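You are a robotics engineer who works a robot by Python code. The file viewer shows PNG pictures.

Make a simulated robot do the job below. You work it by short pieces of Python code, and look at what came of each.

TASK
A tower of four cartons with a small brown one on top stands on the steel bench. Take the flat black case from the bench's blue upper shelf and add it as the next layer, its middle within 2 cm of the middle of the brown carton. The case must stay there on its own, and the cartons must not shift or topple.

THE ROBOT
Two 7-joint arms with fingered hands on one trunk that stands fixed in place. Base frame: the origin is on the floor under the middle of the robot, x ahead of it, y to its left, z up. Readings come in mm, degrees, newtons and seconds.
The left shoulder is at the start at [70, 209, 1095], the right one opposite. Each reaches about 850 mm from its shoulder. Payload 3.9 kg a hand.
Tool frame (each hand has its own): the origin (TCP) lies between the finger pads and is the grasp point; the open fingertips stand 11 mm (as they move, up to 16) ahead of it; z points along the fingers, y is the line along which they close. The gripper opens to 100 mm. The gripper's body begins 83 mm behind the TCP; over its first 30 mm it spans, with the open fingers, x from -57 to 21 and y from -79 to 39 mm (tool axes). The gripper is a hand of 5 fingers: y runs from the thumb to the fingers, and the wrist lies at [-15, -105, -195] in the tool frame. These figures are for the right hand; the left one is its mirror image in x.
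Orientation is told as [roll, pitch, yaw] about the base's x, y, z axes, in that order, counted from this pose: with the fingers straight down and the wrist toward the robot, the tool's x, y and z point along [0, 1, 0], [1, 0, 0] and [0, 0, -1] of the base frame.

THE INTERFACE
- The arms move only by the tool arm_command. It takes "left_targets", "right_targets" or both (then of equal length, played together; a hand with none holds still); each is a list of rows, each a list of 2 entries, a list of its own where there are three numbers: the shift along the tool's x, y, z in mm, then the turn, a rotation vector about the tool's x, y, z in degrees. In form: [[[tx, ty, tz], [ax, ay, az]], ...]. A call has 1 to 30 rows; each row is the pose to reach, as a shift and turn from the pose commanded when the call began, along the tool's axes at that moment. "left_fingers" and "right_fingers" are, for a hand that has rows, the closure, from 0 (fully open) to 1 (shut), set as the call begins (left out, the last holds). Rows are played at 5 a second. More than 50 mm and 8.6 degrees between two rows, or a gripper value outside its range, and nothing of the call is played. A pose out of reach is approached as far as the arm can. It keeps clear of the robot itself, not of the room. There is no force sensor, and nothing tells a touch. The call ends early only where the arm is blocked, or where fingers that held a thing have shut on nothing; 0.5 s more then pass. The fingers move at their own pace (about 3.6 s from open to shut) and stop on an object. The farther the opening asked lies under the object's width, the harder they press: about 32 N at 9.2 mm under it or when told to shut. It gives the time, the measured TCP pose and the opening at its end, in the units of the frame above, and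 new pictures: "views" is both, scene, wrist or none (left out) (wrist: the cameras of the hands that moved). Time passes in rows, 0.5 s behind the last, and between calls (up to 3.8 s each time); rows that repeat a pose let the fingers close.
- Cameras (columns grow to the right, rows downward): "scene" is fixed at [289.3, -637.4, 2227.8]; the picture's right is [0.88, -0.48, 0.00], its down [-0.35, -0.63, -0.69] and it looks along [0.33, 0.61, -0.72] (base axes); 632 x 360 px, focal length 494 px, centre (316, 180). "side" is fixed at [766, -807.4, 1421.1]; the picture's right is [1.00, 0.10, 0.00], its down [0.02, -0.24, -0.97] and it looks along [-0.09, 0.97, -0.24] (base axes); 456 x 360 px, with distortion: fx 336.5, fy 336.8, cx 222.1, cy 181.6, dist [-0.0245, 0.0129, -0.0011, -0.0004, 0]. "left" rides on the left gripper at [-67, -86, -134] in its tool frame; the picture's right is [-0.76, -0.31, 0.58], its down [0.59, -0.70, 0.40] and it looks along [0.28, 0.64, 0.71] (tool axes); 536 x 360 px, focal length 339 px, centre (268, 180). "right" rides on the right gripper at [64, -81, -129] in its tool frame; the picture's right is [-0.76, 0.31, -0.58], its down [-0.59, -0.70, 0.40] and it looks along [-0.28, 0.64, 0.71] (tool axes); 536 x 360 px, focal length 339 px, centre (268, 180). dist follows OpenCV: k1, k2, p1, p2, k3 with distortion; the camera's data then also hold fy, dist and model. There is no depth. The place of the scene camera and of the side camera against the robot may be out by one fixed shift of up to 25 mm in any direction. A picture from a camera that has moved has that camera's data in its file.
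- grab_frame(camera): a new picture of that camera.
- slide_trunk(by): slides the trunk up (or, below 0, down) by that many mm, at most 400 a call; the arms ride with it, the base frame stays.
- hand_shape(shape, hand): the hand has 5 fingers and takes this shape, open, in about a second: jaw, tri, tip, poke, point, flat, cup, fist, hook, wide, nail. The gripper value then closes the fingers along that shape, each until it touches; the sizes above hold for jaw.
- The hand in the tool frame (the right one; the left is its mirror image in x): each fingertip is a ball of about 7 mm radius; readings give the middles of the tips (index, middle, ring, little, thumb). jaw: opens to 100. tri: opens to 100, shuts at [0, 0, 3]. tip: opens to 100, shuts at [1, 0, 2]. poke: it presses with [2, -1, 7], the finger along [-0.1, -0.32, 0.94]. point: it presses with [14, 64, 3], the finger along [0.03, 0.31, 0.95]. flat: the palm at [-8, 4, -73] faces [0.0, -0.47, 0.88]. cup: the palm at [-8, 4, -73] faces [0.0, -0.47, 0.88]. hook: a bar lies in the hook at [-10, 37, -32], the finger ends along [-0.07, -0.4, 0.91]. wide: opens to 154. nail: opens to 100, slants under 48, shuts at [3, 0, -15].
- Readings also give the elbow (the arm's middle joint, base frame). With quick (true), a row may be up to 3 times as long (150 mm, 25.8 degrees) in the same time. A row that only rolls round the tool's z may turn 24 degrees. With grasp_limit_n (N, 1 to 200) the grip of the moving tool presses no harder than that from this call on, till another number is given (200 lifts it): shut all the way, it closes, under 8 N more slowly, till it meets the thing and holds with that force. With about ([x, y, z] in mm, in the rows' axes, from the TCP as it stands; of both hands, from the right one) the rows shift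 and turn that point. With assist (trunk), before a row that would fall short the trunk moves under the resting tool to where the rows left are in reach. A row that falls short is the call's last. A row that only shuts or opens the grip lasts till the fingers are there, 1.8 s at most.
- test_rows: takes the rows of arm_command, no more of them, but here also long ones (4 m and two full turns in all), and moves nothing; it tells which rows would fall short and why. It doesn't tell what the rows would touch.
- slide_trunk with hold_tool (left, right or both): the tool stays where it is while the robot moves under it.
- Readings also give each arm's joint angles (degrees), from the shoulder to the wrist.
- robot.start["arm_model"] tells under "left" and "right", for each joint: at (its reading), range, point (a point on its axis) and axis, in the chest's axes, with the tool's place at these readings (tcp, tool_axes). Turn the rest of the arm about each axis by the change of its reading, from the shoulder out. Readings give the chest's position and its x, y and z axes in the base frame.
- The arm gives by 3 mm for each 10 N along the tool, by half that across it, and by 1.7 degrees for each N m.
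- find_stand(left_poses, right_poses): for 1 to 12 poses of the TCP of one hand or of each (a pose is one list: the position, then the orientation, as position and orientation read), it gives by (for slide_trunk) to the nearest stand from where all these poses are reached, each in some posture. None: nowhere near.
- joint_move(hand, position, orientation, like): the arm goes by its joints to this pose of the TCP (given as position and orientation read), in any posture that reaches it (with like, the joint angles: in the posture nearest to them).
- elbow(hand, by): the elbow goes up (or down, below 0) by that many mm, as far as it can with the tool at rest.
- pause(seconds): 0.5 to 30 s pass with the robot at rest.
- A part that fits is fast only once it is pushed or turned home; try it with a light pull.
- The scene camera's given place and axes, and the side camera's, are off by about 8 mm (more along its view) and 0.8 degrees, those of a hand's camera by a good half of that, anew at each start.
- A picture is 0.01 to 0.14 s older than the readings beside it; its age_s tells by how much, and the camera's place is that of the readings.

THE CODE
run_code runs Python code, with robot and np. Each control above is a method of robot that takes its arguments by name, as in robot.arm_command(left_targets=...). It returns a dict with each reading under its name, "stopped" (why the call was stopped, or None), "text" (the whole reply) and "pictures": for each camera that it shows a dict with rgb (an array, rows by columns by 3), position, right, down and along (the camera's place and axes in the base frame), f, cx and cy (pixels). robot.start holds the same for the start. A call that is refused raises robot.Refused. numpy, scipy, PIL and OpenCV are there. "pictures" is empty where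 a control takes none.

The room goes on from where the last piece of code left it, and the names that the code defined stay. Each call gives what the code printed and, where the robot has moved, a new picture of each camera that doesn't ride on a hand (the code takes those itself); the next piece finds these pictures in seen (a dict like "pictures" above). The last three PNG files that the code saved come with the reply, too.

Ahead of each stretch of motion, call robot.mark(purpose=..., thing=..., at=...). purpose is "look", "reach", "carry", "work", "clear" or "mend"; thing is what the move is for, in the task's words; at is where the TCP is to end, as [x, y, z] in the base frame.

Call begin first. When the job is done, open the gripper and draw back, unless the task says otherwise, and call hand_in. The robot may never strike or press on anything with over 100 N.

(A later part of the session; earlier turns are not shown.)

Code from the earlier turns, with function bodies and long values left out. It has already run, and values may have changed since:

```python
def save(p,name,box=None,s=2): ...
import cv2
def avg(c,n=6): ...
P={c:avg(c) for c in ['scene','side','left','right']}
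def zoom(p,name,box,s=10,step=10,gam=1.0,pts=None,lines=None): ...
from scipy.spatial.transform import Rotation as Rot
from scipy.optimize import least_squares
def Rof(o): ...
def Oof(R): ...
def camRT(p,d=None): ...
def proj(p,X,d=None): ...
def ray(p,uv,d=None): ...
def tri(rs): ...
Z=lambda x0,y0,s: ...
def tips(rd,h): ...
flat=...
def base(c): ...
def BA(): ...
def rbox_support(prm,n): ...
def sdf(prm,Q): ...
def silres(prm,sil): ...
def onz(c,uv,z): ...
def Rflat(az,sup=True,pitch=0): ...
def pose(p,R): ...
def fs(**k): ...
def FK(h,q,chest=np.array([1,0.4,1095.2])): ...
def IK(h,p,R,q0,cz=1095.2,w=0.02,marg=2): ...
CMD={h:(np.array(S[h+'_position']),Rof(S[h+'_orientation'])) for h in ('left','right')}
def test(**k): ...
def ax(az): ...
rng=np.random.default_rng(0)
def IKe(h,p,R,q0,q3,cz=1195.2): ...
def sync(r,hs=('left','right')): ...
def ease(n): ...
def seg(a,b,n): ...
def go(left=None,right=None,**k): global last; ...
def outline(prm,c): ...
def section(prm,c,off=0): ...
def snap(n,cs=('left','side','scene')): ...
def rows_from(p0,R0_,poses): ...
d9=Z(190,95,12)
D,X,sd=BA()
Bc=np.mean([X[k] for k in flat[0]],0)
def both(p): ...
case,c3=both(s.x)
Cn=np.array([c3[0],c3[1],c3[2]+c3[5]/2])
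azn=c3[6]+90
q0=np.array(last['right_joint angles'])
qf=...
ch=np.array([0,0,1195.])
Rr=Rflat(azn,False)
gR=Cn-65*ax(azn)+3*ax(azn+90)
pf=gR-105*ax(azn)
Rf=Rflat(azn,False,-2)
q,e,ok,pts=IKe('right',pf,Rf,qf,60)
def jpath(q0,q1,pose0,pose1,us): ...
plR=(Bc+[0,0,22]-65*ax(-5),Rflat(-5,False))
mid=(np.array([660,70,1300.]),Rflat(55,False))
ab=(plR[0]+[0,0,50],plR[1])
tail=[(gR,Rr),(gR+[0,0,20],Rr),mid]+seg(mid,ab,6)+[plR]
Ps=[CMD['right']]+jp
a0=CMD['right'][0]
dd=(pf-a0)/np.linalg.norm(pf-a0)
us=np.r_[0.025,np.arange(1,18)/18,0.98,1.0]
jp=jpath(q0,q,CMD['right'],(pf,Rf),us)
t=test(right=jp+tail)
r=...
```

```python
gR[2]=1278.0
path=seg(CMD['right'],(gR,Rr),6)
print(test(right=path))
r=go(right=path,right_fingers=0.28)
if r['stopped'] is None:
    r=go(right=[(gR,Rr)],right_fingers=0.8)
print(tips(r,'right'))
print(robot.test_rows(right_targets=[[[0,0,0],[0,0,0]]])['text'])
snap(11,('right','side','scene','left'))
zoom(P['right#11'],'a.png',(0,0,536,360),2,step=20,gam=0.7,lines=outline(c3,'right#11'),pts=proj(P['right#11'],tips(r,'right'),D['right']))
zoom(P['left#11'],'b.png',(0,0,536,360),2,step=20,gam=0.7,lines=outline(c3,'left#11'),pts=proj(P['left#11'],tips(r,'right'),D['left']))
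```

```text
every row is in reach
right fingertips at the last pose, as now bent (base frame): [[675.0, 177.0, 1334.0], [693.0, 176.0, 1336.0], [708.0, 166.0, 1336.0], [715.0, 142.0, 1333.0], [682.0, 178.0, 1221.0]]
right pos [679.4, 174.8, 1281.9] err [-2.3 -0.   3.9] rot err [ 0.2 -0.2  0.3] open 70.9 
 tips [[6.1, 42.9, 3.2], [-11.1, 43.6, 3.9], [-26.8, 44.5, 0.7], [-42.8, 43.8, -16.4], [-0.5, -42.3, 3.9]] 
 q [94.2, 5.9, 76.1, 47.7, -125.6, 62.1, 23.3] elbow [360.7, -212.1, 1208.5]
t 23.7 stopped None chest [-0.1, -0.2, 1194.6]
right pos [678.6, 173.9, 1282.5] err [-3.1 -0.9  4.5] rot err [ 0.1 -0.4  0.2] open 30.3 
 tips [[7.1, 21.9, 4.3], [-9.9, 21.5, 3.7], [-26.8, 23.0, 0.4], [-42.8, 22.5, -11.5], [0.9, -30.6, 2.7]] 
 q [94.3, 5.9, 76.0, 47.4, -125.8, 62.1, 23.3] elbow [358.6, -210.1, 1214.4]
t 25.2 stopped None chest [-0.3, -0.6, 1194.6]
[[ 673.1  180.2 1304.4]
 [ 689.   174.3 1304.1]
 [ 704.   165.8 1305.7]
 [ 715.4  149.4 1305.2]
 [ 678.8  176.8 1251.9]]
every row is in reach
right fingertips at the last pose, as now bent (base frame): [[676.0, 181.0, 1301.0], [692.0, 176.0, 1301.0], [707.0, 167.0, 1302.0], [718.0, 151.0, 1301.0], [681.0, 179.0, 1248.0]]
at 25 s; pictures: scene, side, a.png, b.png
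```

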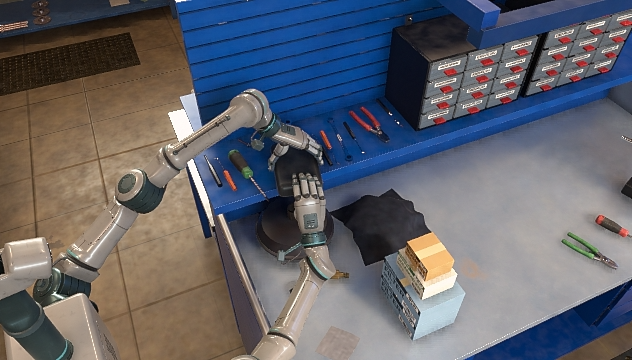

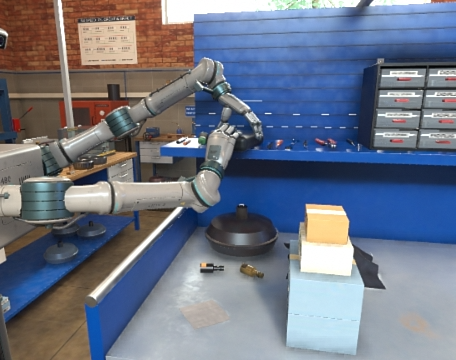

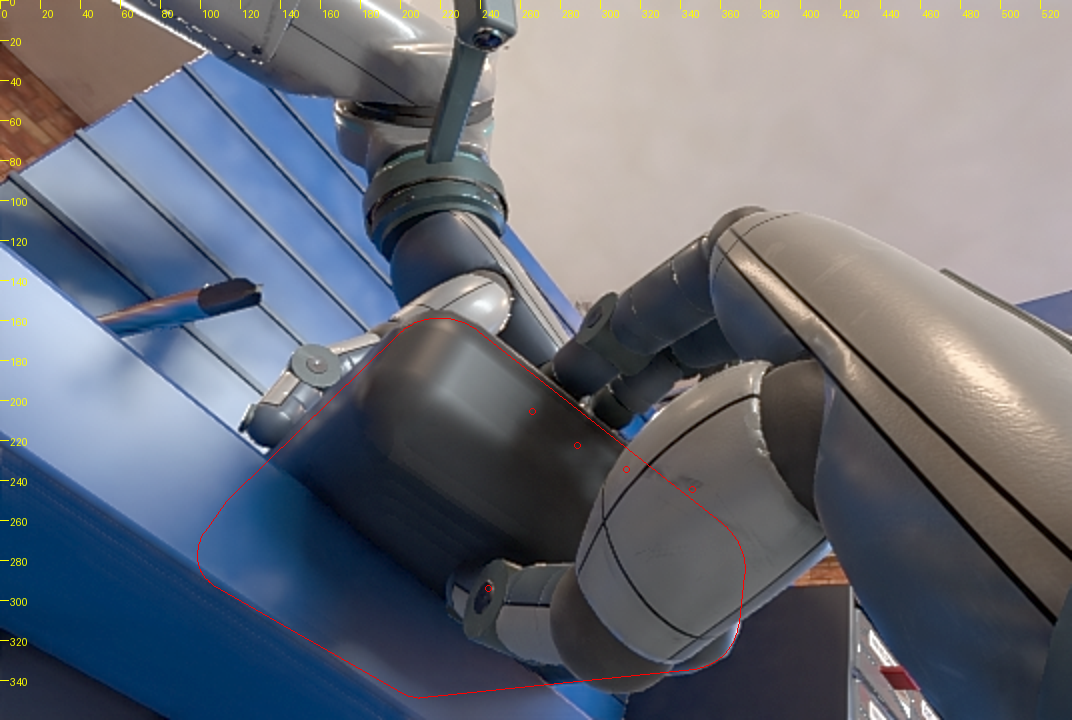

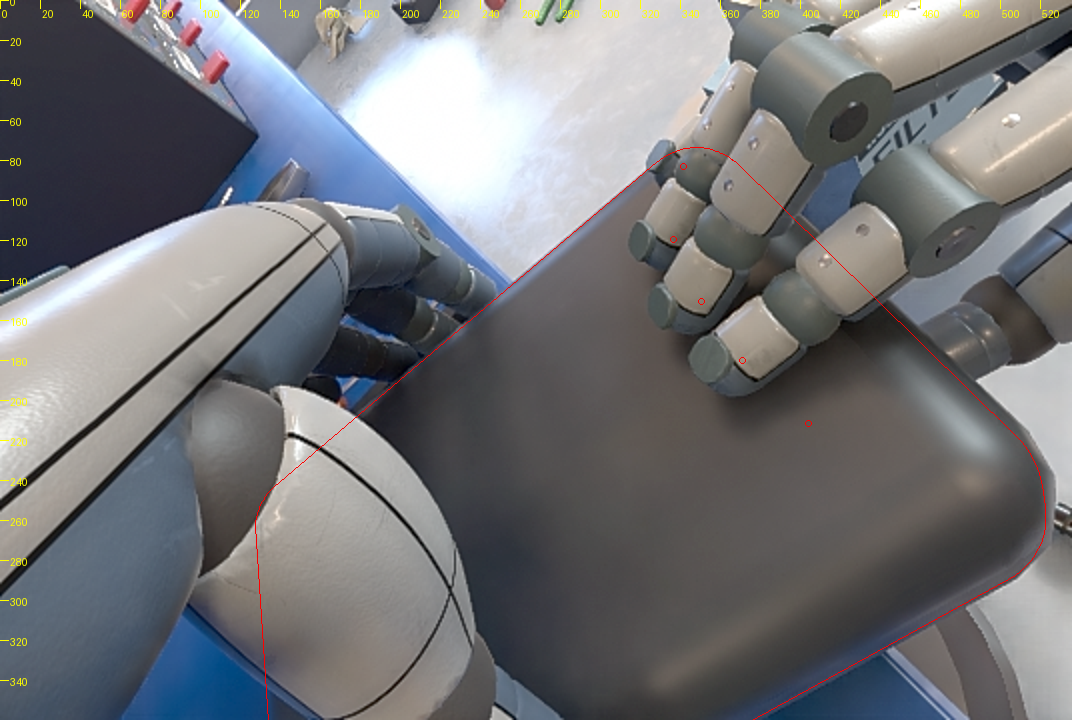

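```python
robot.mark(purpose='clear',thing='flat black case',at=[535,291,1422])
W=[(704,231.5,1284.5,0,-20),(704,231.5,1288,-2,-20),(704,231.5,1297,-5,-20),(703,232,1311,-8,-20),(698,234,1329,-10,-20),(683,239,1349,-10,-19),(657,249,1368,-9,-17),(624,261,1386,-8,-14),(590,273,1401,-7,-11),(560,283,1413,-6,-8),(541,289,1420,-5,-6),(535,291,1422,-5,-5)]
path=[(np.array(w[:3],float),Rof([0,w[3],w[4]])) for w in W]
t=test(left=path); print(t)
if t.startswith('every row'):
    r=go(left=path,left_fingers=0.165)
    print(r['right_position'],r['right_opening'],r['right_fingertips'])
    snap(12,('right','side','scene','left')); rd12=r
    zoom(P['right#12'],'a.png',(0,0,536,360),2,step=20,gam=0.7,lines=outline(c3,'right#12'))
    zoom(P['left#12'],'b.png',(200,0,536,240),4,step=20,gam=0.7,lines=outline(c3,'left#12'))
```

```text
every row is in reach
left fingertips at the last pose, as now bent (base frame): [[601.0, 280.0, 1435.0], [602.0, 297.0, 1429.0], [604.0, 313.0, 1434.0], [595.0, 330.0, 1451.0], [471.0, 296.0, 1416.0]]
left pos [535.0, 292.1, 1420.5] err [ 0.   1.1 -1.5] rot err [-0.4  0.1  0.2] open 128.3 
 tips [[-5.6, 69.9, -9.6], [11.0, 71.1, -6.3], [27.5, 71.7, -9.2], [43.9, 67.3, -30.9], [-1.4, -71.9, -3.9]] 
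 q [142.5, 48.8, 85.9, 69.0, -42.3, -116.9, 56.2] elbow [204.2, 404.1, 1362.7]
t 28.7 stopped None chest [0.0, -0.4, 1194.3]
[678.5, 173.7, 1282.6] 26.6 [[7.1, 21.9, 4.3], [-10.8, 22.3, 4.9], [-27.1, 22.4, 0.6], [-42.2, 23.1, -11.5], [0.3, -31.5, 2.6]]
at 29 s; pictures: scene, side, a.png, b.png
```

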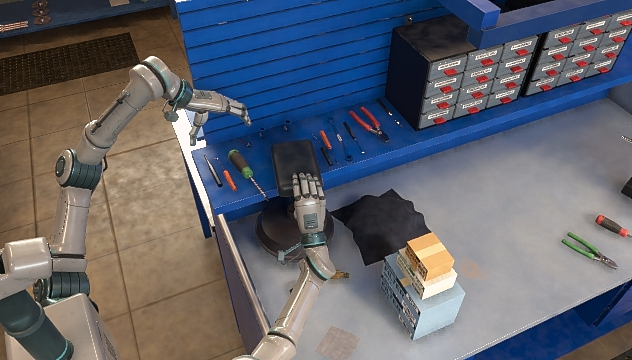

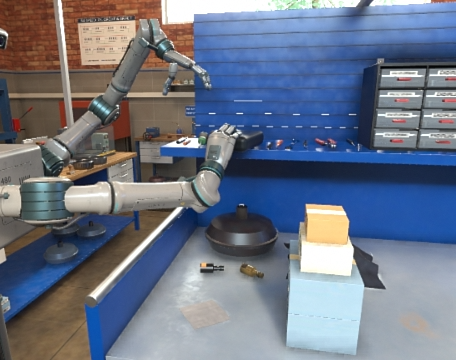

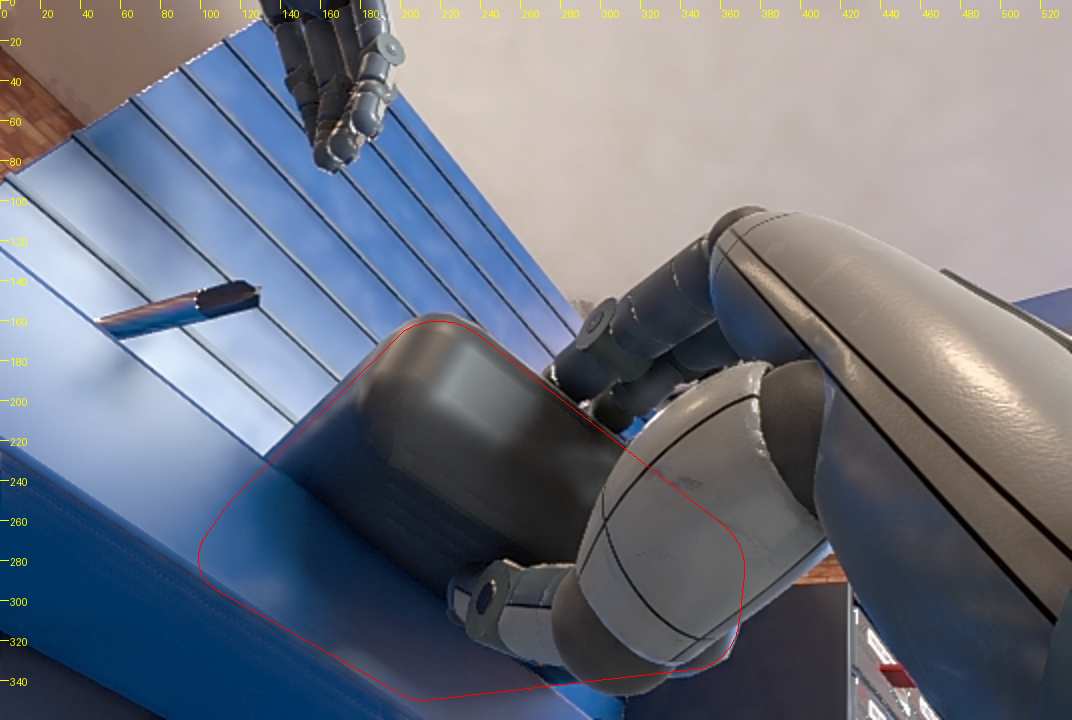

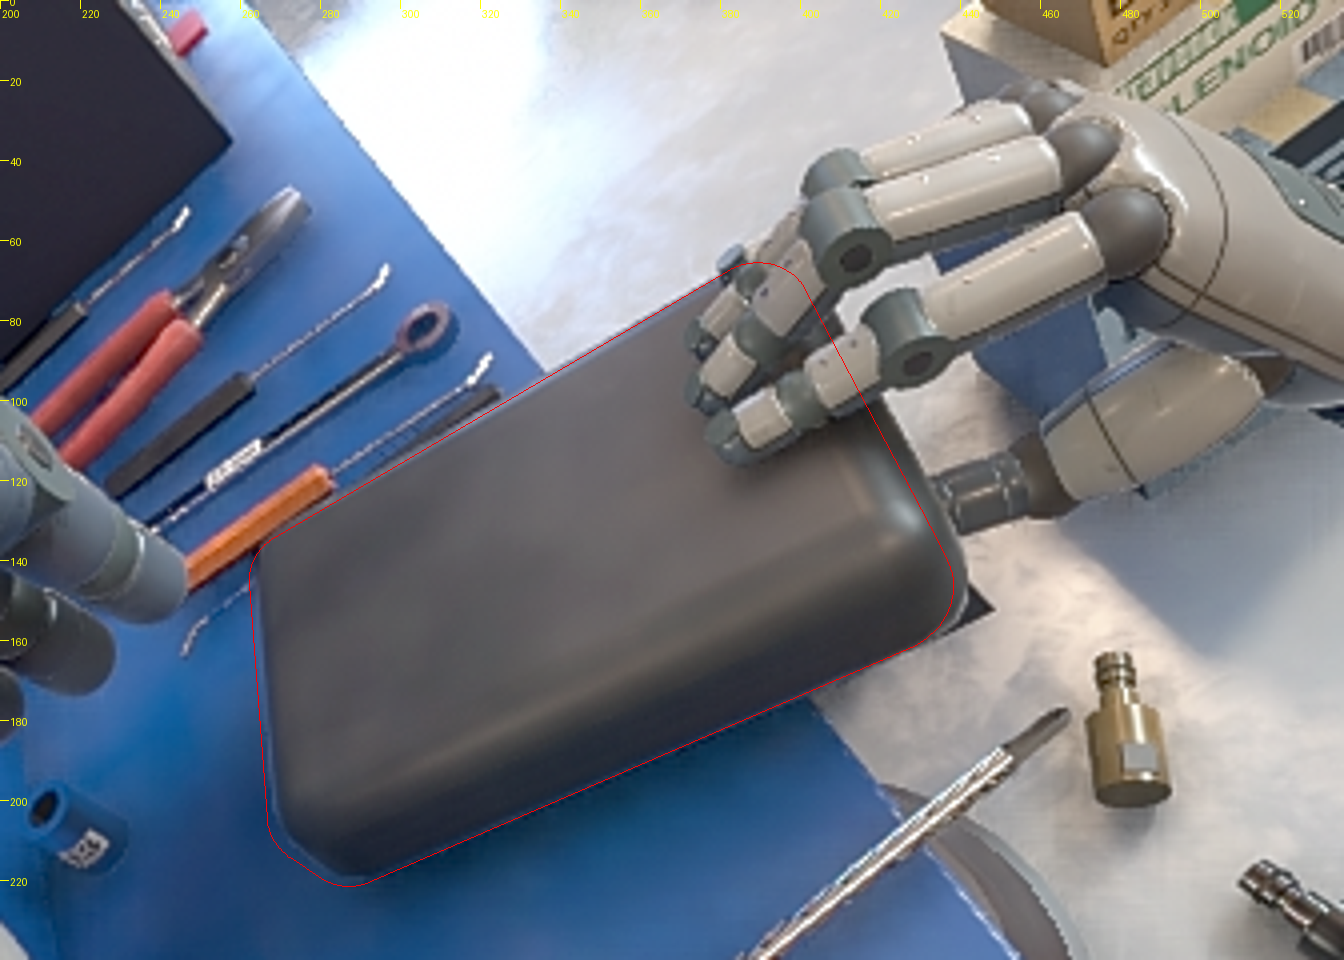

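```python
robot.mark(purpose='carry',thing='flat black case',at=[float(v) for v in plR[0]])
r=go(right=seg(CMD['right'],(gR+[0,0,25],Rr),4),right_fingers=1.0)
snap(13,('right','side','scene','left')); rd13=r
c4=c3.copy(); c4[:3]+=np.array(r['right_position'])-rd12['right_position']
zoom(P['right#13'],'a.png',(60,120,400,360),4,step=20,gam=0.6,lines=outline(c4,'right#13'))
zoom(P['left#13'],'b.png',(200,0,536,240),4,step=20,gam=0.7,lines=outline(c4,'left#13'))
zoom(P['side#13'],'c.png',(190,95,280,165),12,step=5,gam=0.6,lines=outline(c4,'side#13'))
```

```text
right pos [680.9, 174.8, 1304.8] err [-0.8 -0.   1.8] rot err [-0.  0.  0.] open 26.1 
 tips [[3.2, 21.0, 4.0], [-10.4, 20.4, 4.1], [-28.0, 18.6, 0.4], [-42.7, 17.4, -9.9], [2.6, -31.6, 2.6]] 
 q [95.8, 6.1, 78.0, 47.6, -126.2, 59.1, 26.0] elbow [357.8, -207.2, 1218.6]
t 30.1 stopped None chest [0.9, -0.3, 1195.6]
at 30 s; pictures: scene, side, a.png, b.png, c.png
```

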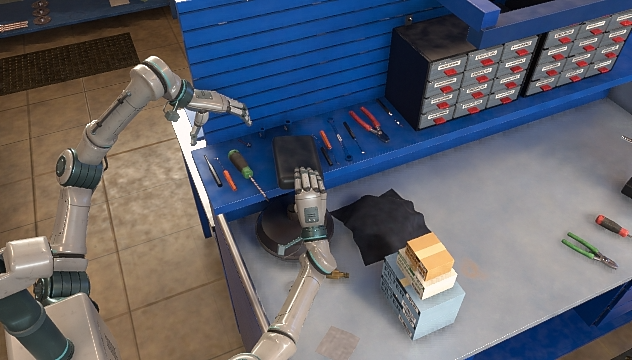

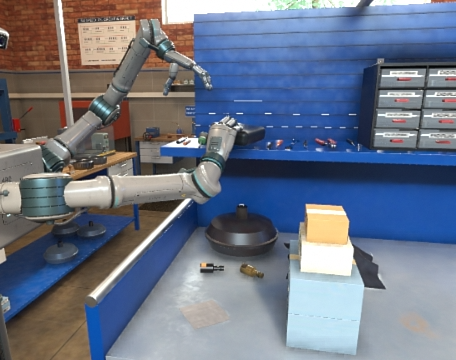

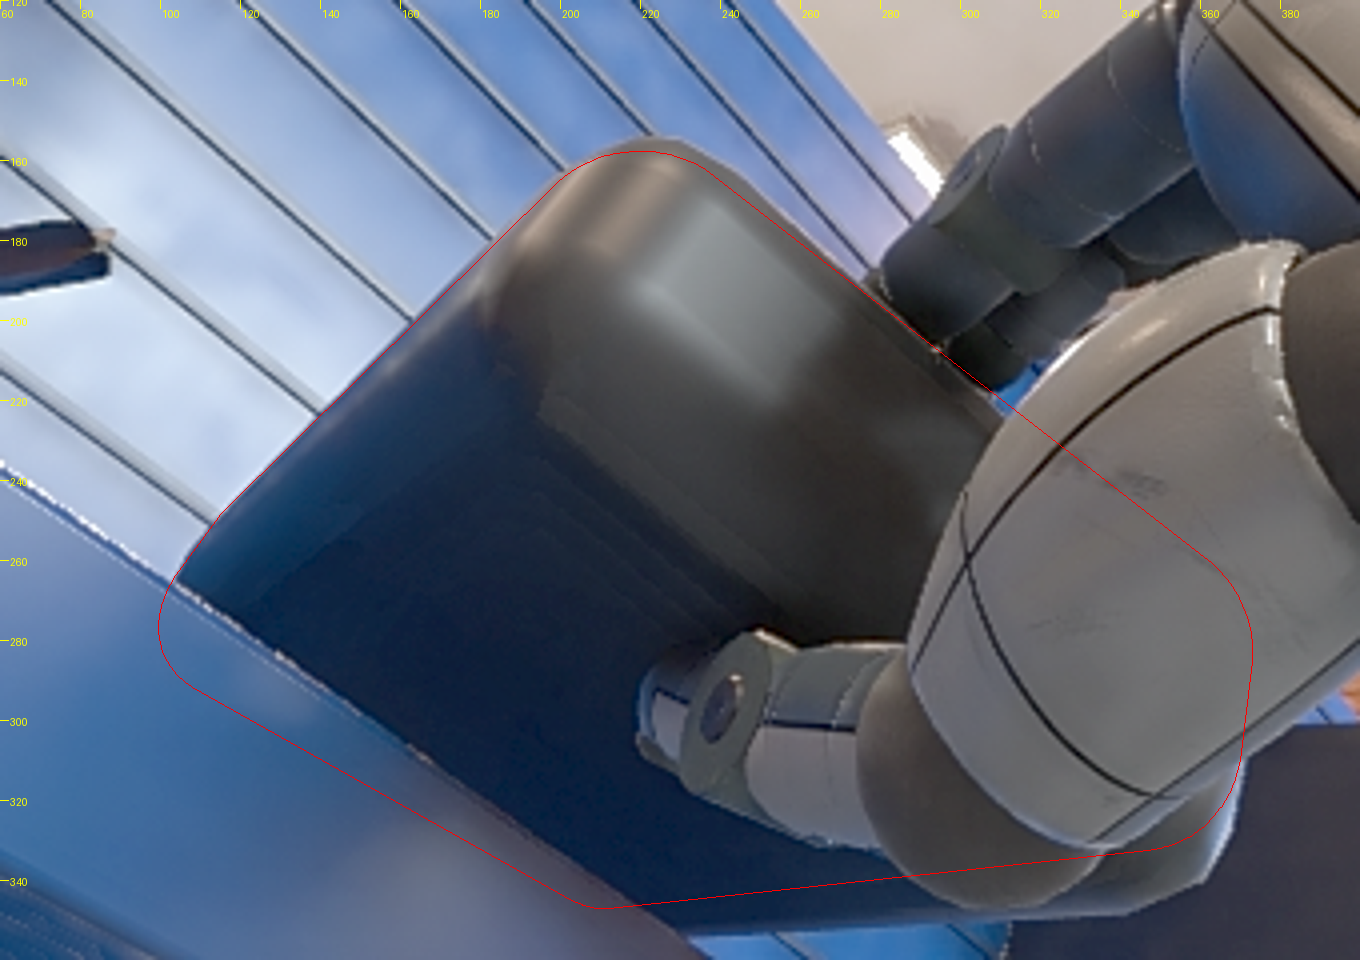

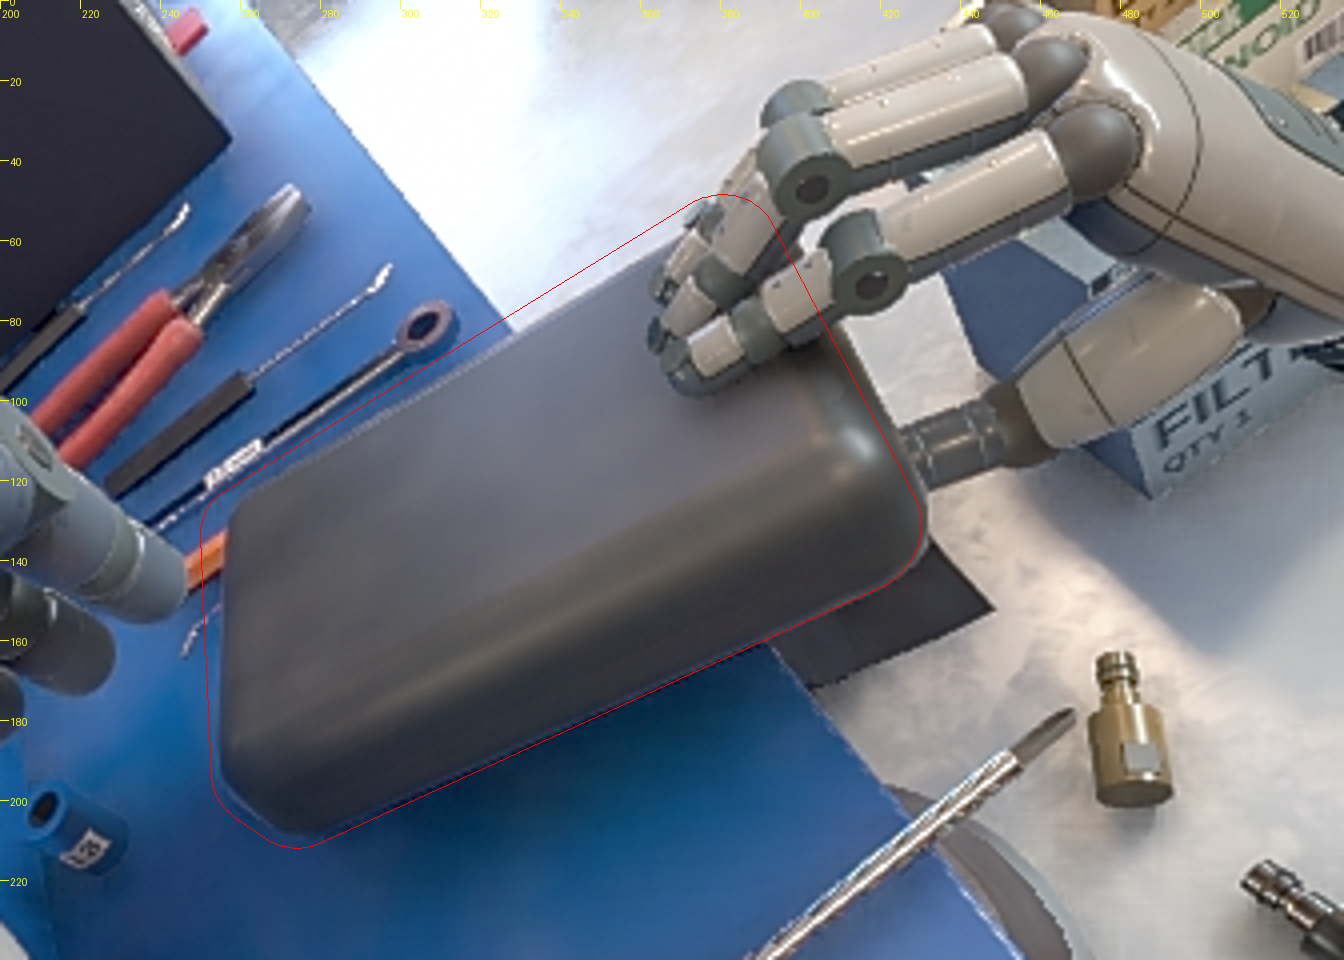

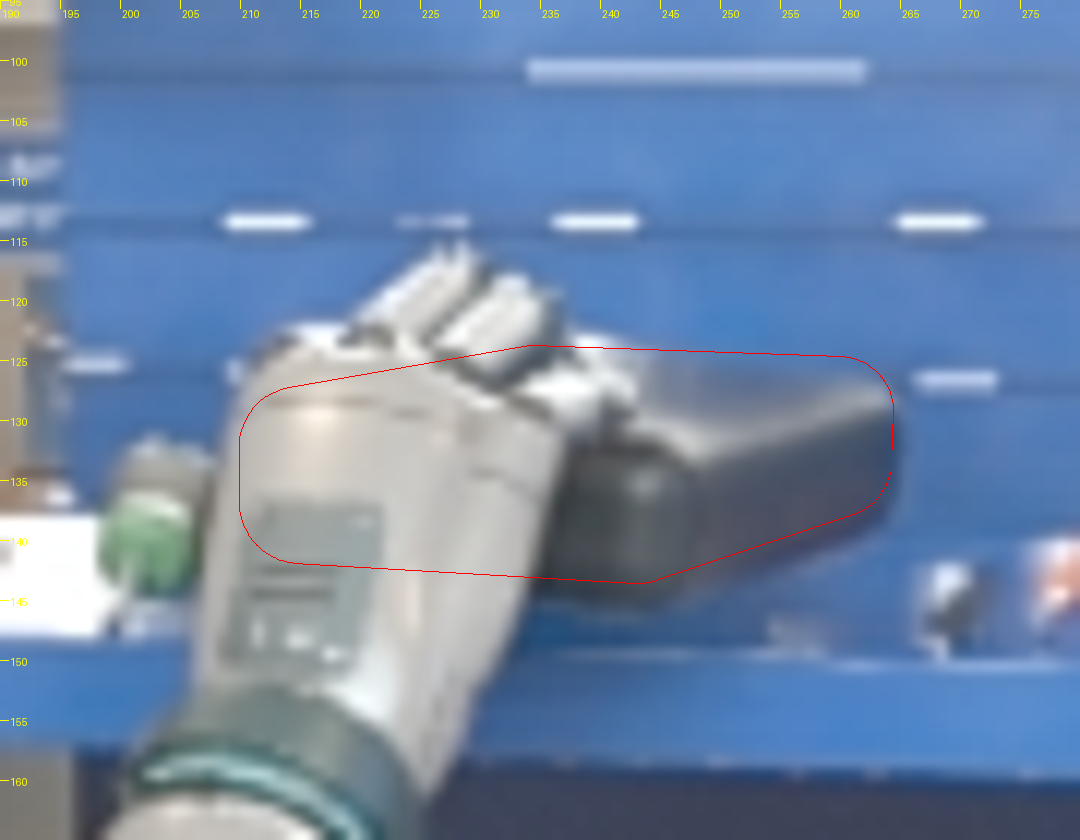

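```python
dims=case[3:6].copy(); rr=case[7]
def sdf6(c,R,Q):
    q=np.abs((Q-c)@R)-(dims/2-rr)
    return np.linalg.norm(np.maximum(q,0),axis=-1)+np.minimum(q.max(-1),0)-rr
def fit6(sil,c0,Rc0):
    rays=[(ray(P[c],uv,D[base(c)]),P[c]['f']) for c,L in sil.items() for uv in L]
    def f(x):
        c=c0+x[:3]; R=Rc0@Rot.from_rotvec(x[3:],degrees=True).as_matrix(); out=[]
        for (t,v),ff in rays:
            d=(c-t)@v; s=d+np.linspace(-120,120,481)
            out.append(sdf6(c,R,t+s[:,None]*v).min()/np.hypot(0.5*d/ff,0.7))
        return np.array(out)
    s=least_squares(f,np.zeros(6)+0.01,loss='soft_l1')
    print('res',s.fun,'\nsd',np.sqrt(np.diag(np.linalg.inv(s.jac.T@s.jac))),'x',s.x)
    return c0+s.x[:3],Rc0@Rot.from_rotvec(s.x[3:],degrees=True).as_matrix()
def outline6(c0,R,c):
    m=rng.normal(size=(6000,3)); m/=np.linalg.norm(m,axis=1)[:,None]
    Q=c0+(np.sign(m)*(dims/2-rr)+rr*m)@R.T
    h=cv2.convexHull(proj(P[c],Q,D[base(c)]).astype(np.float32))[:,0]; return [(h[i-1],h[i]) for i in range(len(h))]
r13=Z(60,120,4); l13=Z(200,0,4)
sil13={'right#13':[r13(*q) for q in [(177,578),(215,520),(320,412),(440,292),(560,171),(620,140),(670,136),(730,166),(800,224),(870,286),(1000,411),(700,934),(850,927),(980,921)]],
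'left#13':[l13(*q) for q in [(226,530),(245,491),(350,428),(500,341),(660,250),(850,335),(890,410),(926,490),(927,535),(890,579),(750,646),(550,736),(380,812),(305,836),(255,820),(221,770),(222,650)]],
'side#13':[d9(*q) for q in [(620,338),(750,352),(860,366),(895,395),(901,450),(890,515),(850,541),(750,577),(650,606),(560,599)]]}
cc,Rc=fit6(sil13,np.array([c4[0],c4[1],c4[2]+c4[5]/2]),Rot.from_euler('z',c4[6],degrees=True).as_matrix())
pT,RT=np.array(rd13['right_position']),Rof(rd13['right_orientation'])
c_t=(cc-pT)@RT; R_t=RT.T@Rc; print(cc,c_t,np.round(R_t,3).tolist())
byaw=np.degrees(np.arctan2(*((X['br_FL']-X['br_NL']+X['br_FR']-X['br_NR'])[[1,0]]))); print('carton yaw',byaw,[X[k] for k in flat[0]])
def tool_for(c,az):
    Rcw=Rot.from_euler('z',az-90,degrees=True).as_matrix(); R=Rcw@R_t.T
    return (np.array(c,float)-R@c_t,R)
print(tool_for(Bc+[0,0,21.5],-5))
print(robot.test_rows(right_targets=[[[0,0,0],[0,0,0]]])['text'], tips(rd13,'right'))
zoom(P['right#13'],'a.png',(60,120,400,360),4,step=20,gam=0.6,lines=outline6(cc,Rc,'right#13'))
zoom(P['scene#13'],'c.png',(230,120,340,215),8,step=5,gam=0.6,lines=outline6(cc,Rc,'scene#13'))
```

```text
res [ 0.9  2.4  1.8  1.1  0.7  0.1  0.2 -0.4  0.   0.  -1.2  0.7  1.1  1.4 -1.2  0.9  1.2  0.8 -0.   0.2  0.4 -0.3 -1.4 -1.6 -0.3  0.3  0.8 -0.8  0.4
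 -1.7 -1.4  1.7  2.3  2.6  2.1  1.3  1.5  0.5  0.4 -0.6 -1. ] 
sd [0.4 0.4 0.4 0.4 0.6 0.4] x [-0.9 -3.1 -2.5  0.6  5.3 -0.7]
[ 706.8  233.4 1298.1] [-5.8 -6.7 63.8] [[-0.996, -0.013, -0.092], [-0.092, 0.011, 0.996], [-0.012, 1.0, -0.012]]
carton yaw -5.109512698348768 [array([ 879.2,  -56. , 1169.5]), array([ 959. ,  -62.4, 1169.3]), array([ 950. , -161.8, 1169.2]), array([ 871.5, -154.1, 1168.5])]
(array([ 851.9,  -97.4, 1197.5]), array([[ 0.1,  0. ,  1. ],
       [ 1. ,  0.1, -0.1],
       [-0.1,  1. , -0. ]]))
every row is in reach
right fingertips at the last pose, as now bent (base frame): [[680.0, 180.0, 1325.0], [693.0, 176.0, 1324.0], [708.0, 166.0, 1323.0], [718.0, 151.0, 1321.0], [680.0, 179.0, 1272.0]] [[ 679.1  179.6 1325.8]
 [ 692.1  175.4 1325.2]
 [ 707.6  166.2 1323.4]
 [ 718.2  151.8 1322.2]
 [ 679.3  178.1 1273.2]]
at 30 s; pictures: scene, side, a.png, c.png
```

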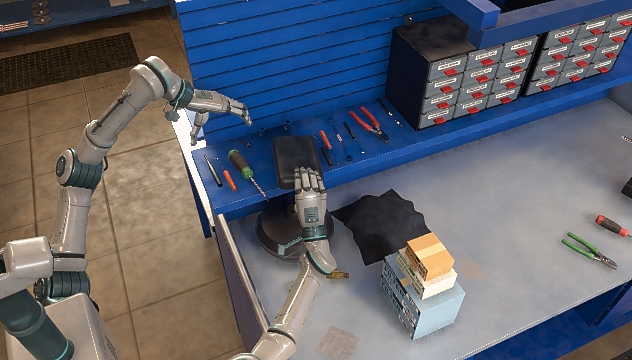

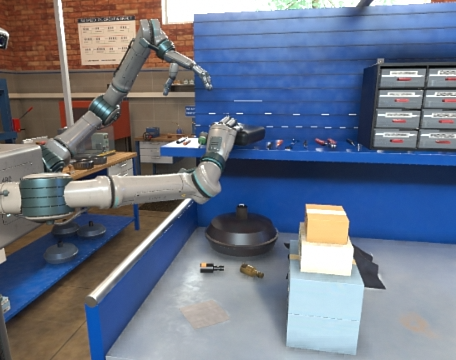

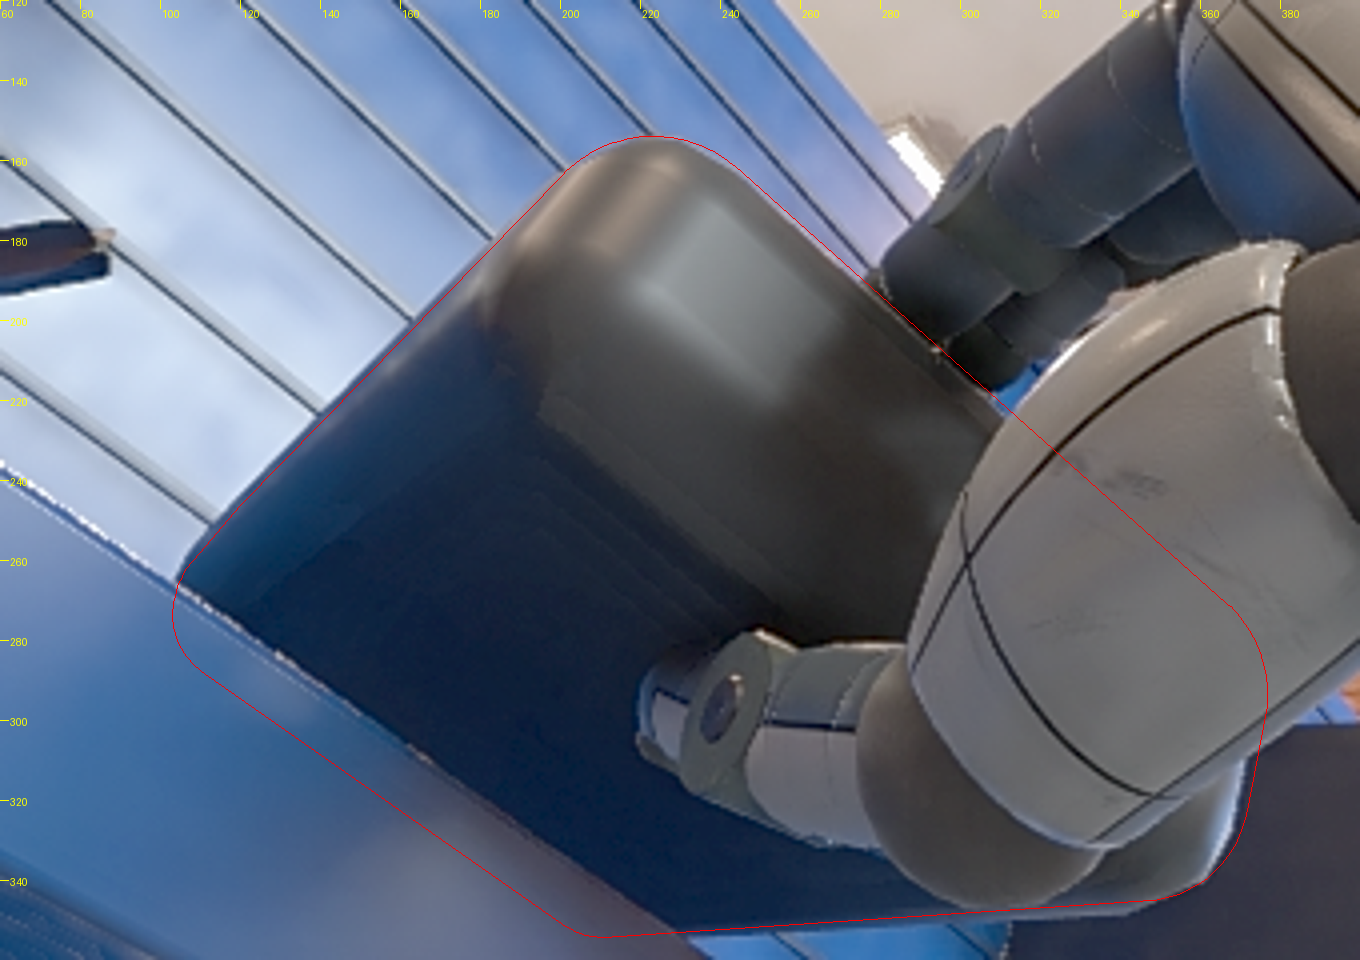

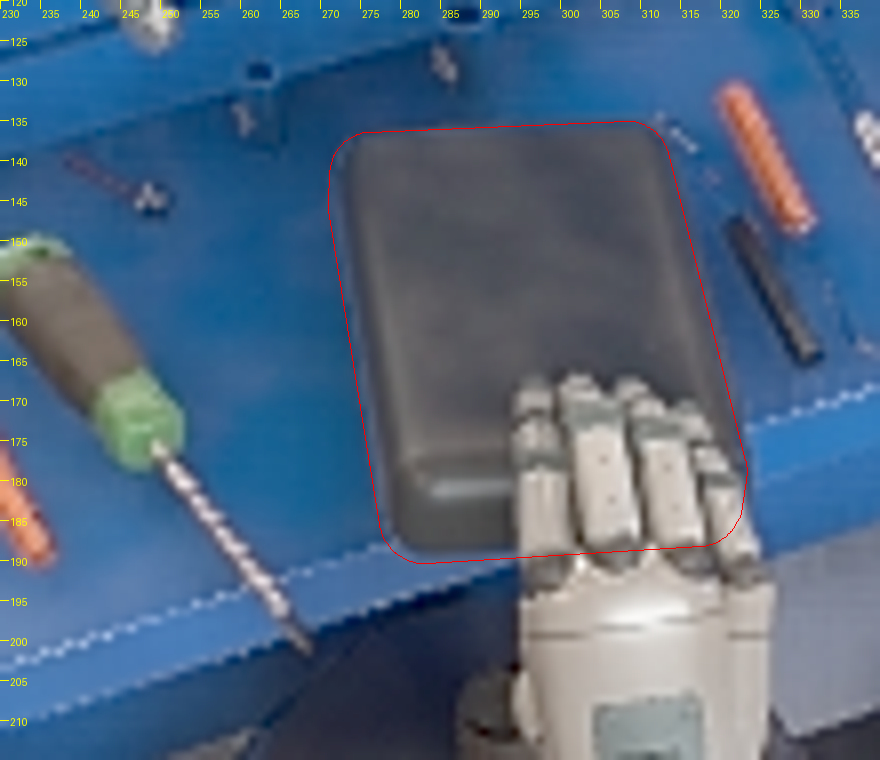

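```python
wt=np.array([-15,-105,-195.])
azF=-5.0
goal=tool_for(Bc+[0,0,21.5+20]-1.5*ax(azF),azF)
p0,Ra=CMD['right']
W0=p0+Ra@wt; W3=goal[0]+goal[1]@wt; W1=np.array([600,-110,1228.]); W2=np.array([642,-112,1190.])
sm=lambda x:(lambda y:y*y*(3-2*y))(np.clip(x,0,1))
Rlev0=tool_for(cc,azn-0.7)[1]; dR=Rot.from_matrix(Rlev0.T@Ra).as_rotvec()
path=[]; N=20
for i in range(1,N+1):
    s_=i/N; u=0.5*sm(s_)+0.5*s_
    Wp=(1-u)**3*W0+3*u*(1-u)**2*W1+3*u*u*(1-u)*W2+u**3*W3
    az=azn-0.7+(azF-azn+0.7)*sm((s_-0.08)/0.87)
    R=tool_for(cc,az)[1]@Rot.from_rotvec(dR*(1-sm(s_/0.3))).as_matrix()
    p=Wp-R@wt; path.append((p,R))
    c=p+R@c_t; Rw=R@R_t; cor=np.array([c+Rw@(dims/2*[a,1,-1]) for a in (-1,1)])
    print(i,p,round(az),'far corners',cor.ravel())
t=test(right=path+[tool_for(Bc+[0,0,18],azF)]); print(t)
if t.startswith('every row'):
    robot.mark(purpose='carry',thing='flat black case',at=[851,-97,1197])
    r=go(right=path); rd14=r
    snap(14,('right','side','scene','left'))
    pT,RT=np.array(r['right_position']),Rof(r['right_orientation']); cc=pT+RT@c_t; Rc=RT@R_t; print(cc)
    TP=np.array([X[k] for k in flat[0]+flat[1]])
    zoom(P['right#14'],'a.png',(60,120,400,360),4,step=20,gam=0.6,lines=outline6(cc,Rc,'right#14'),pts=proj(P['right#14'],TP,D['right']))
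    zoom(P['side#14'],'b.png',(245,150,385,260),10,step=10,gam=0.7,lines=outline6(cc,Rc,'side#14'),pts=proj(P['side'],tips(r,'right'),D['side']))
    zoom(P['scene#14'],'c.png',(370,200,490,310),10,step=10,gam=0.6,lines=outline6(cc,Rc,'scene#14'),pts=proj(P['scene'],tips(r,'right'),D['scene']))
```

```text
1 [ 678.4  167.2 1305.1] 71 far corners [ 676.7  330.9 1283.   788.2  291.9 1272.9]
2 [ 674.3  158.7 1307. ] 71 far corners [ 673.3  322.2 1283.5  784.8  282.9 1275.5]
3 [ 673.7  148.7 1308.3] 69 far corners [ 676.9  312.  1283.3  787.6  270.2 1277.8]
4 [ 677.9  137.4 1309.1] 67 far corners [ 688.7  300.1 1282.5  797.6  253.3 1279.7]
5 [ 686.7  124.6 1309.4] 63 far corners [ 708.1  286.  1281.5  813.9  232.5 1280.7]
6 [ 699.9  109.9 1309.1] 59 far corners [ 734.2  269.  1280.8  835.4  207.3 1280.8]
7 [ 716.4   93.4 1308. ] 53 far corners [ 765.2  248.7 1279.7  860.2  178.  1279.7]
8 [ 734.6   75.4 1305.6] 48 far corners [ 798.9  224.9 1277.3  886.3  144.9 1277.3]
9 [ 753.5   56.  1301.9] 41 far corners [ 833.7  197.6 1273.6  911.8  108.6 1273.6]
10 [ 772.    35.4 1297. ] 35 far corners [ 867.7  167.2 1268.6  935.3   69.9 1268.6]
11 [ 789.4   14.2 1290.8] 28 far corners [ 899.3  134.3 1262.4  955.5   29.9 1262.4]
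12 [ 804.8   -7.  1283.5] 22 far corners [ 927.4  100.  1255.2  971.6  -10.  1255.2]
13 [ 817.8  -27.7 1275.4] 16 far corners [ 951.1   65.7 1247.1  983.3  -48.3 1247.1]
14 [ 828.1  -46.9 1266.7] 10 far corners [ 970.    32.9 1238.3  990.9  -83.7 1238.3]
15 [ 836.   -64.  1257.6] 5 far corners [ 984.2    3.2 1229.2  994.9 -114.8 1229.2]
16 [ 841.5  -78.2 1248.4] 1 far corners [ 994.3  -22.  1220.   996.3 -140.5 1220. ]
17 [ 845.3  -88.9 1239.5] -2 far corners [1001.   -41.4 1211.1  996.4 -159.8 1211.1]
18 [ 847.8  -95.6 1231.1] -4 far corners [1005.1  -53.6 1202.8  996.2 -171.8 1202.8]
19 [ 849.4  -97.6 1223.7] -5 far corners [1007.1  -57.7 1195.3  996.8 -175.7 1195.3]
20 [ 850.4  -97.2 1217.5] -5 far corners [1008.2  -57.2 1189.1  997.8 -175.3 1189.1]
every row is in reach
right fingertips at the last pose, as now bent (base frame): [[856.0, -92.0, 1215.0], [855.0, -106.0, 1215.0], [850.0, -123.0, 1216.0], [838.0, -137.0, 1216.0], [854.0, -98.0, 1163.0]]
right pos [852.0, -96.3, 1216.6] err [ 1.6  0.9 -0.9] rot err [0.1 0.2 0.4] open 23.8 
 tips [[6.9, 19.7, 3.3], [-11.2, 19.6, 3.7], [-27.8, 20.1, 0.3], [-42.8, 18.6, -10.8], [0.7, -33.6, 3.6]] 
 q [76.4, 15.2, 103.6, 47.5, -86.5, 55.4, -65.6] elbow [349.1, -256.8, 1134.7]
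t 34.6 stopped None chest [1.3, -0.7, 1195.1]
[ 915.1 -107.1 1209.5]
at 35 s; pictures: scene, side, a.png, b.png, c.png
```

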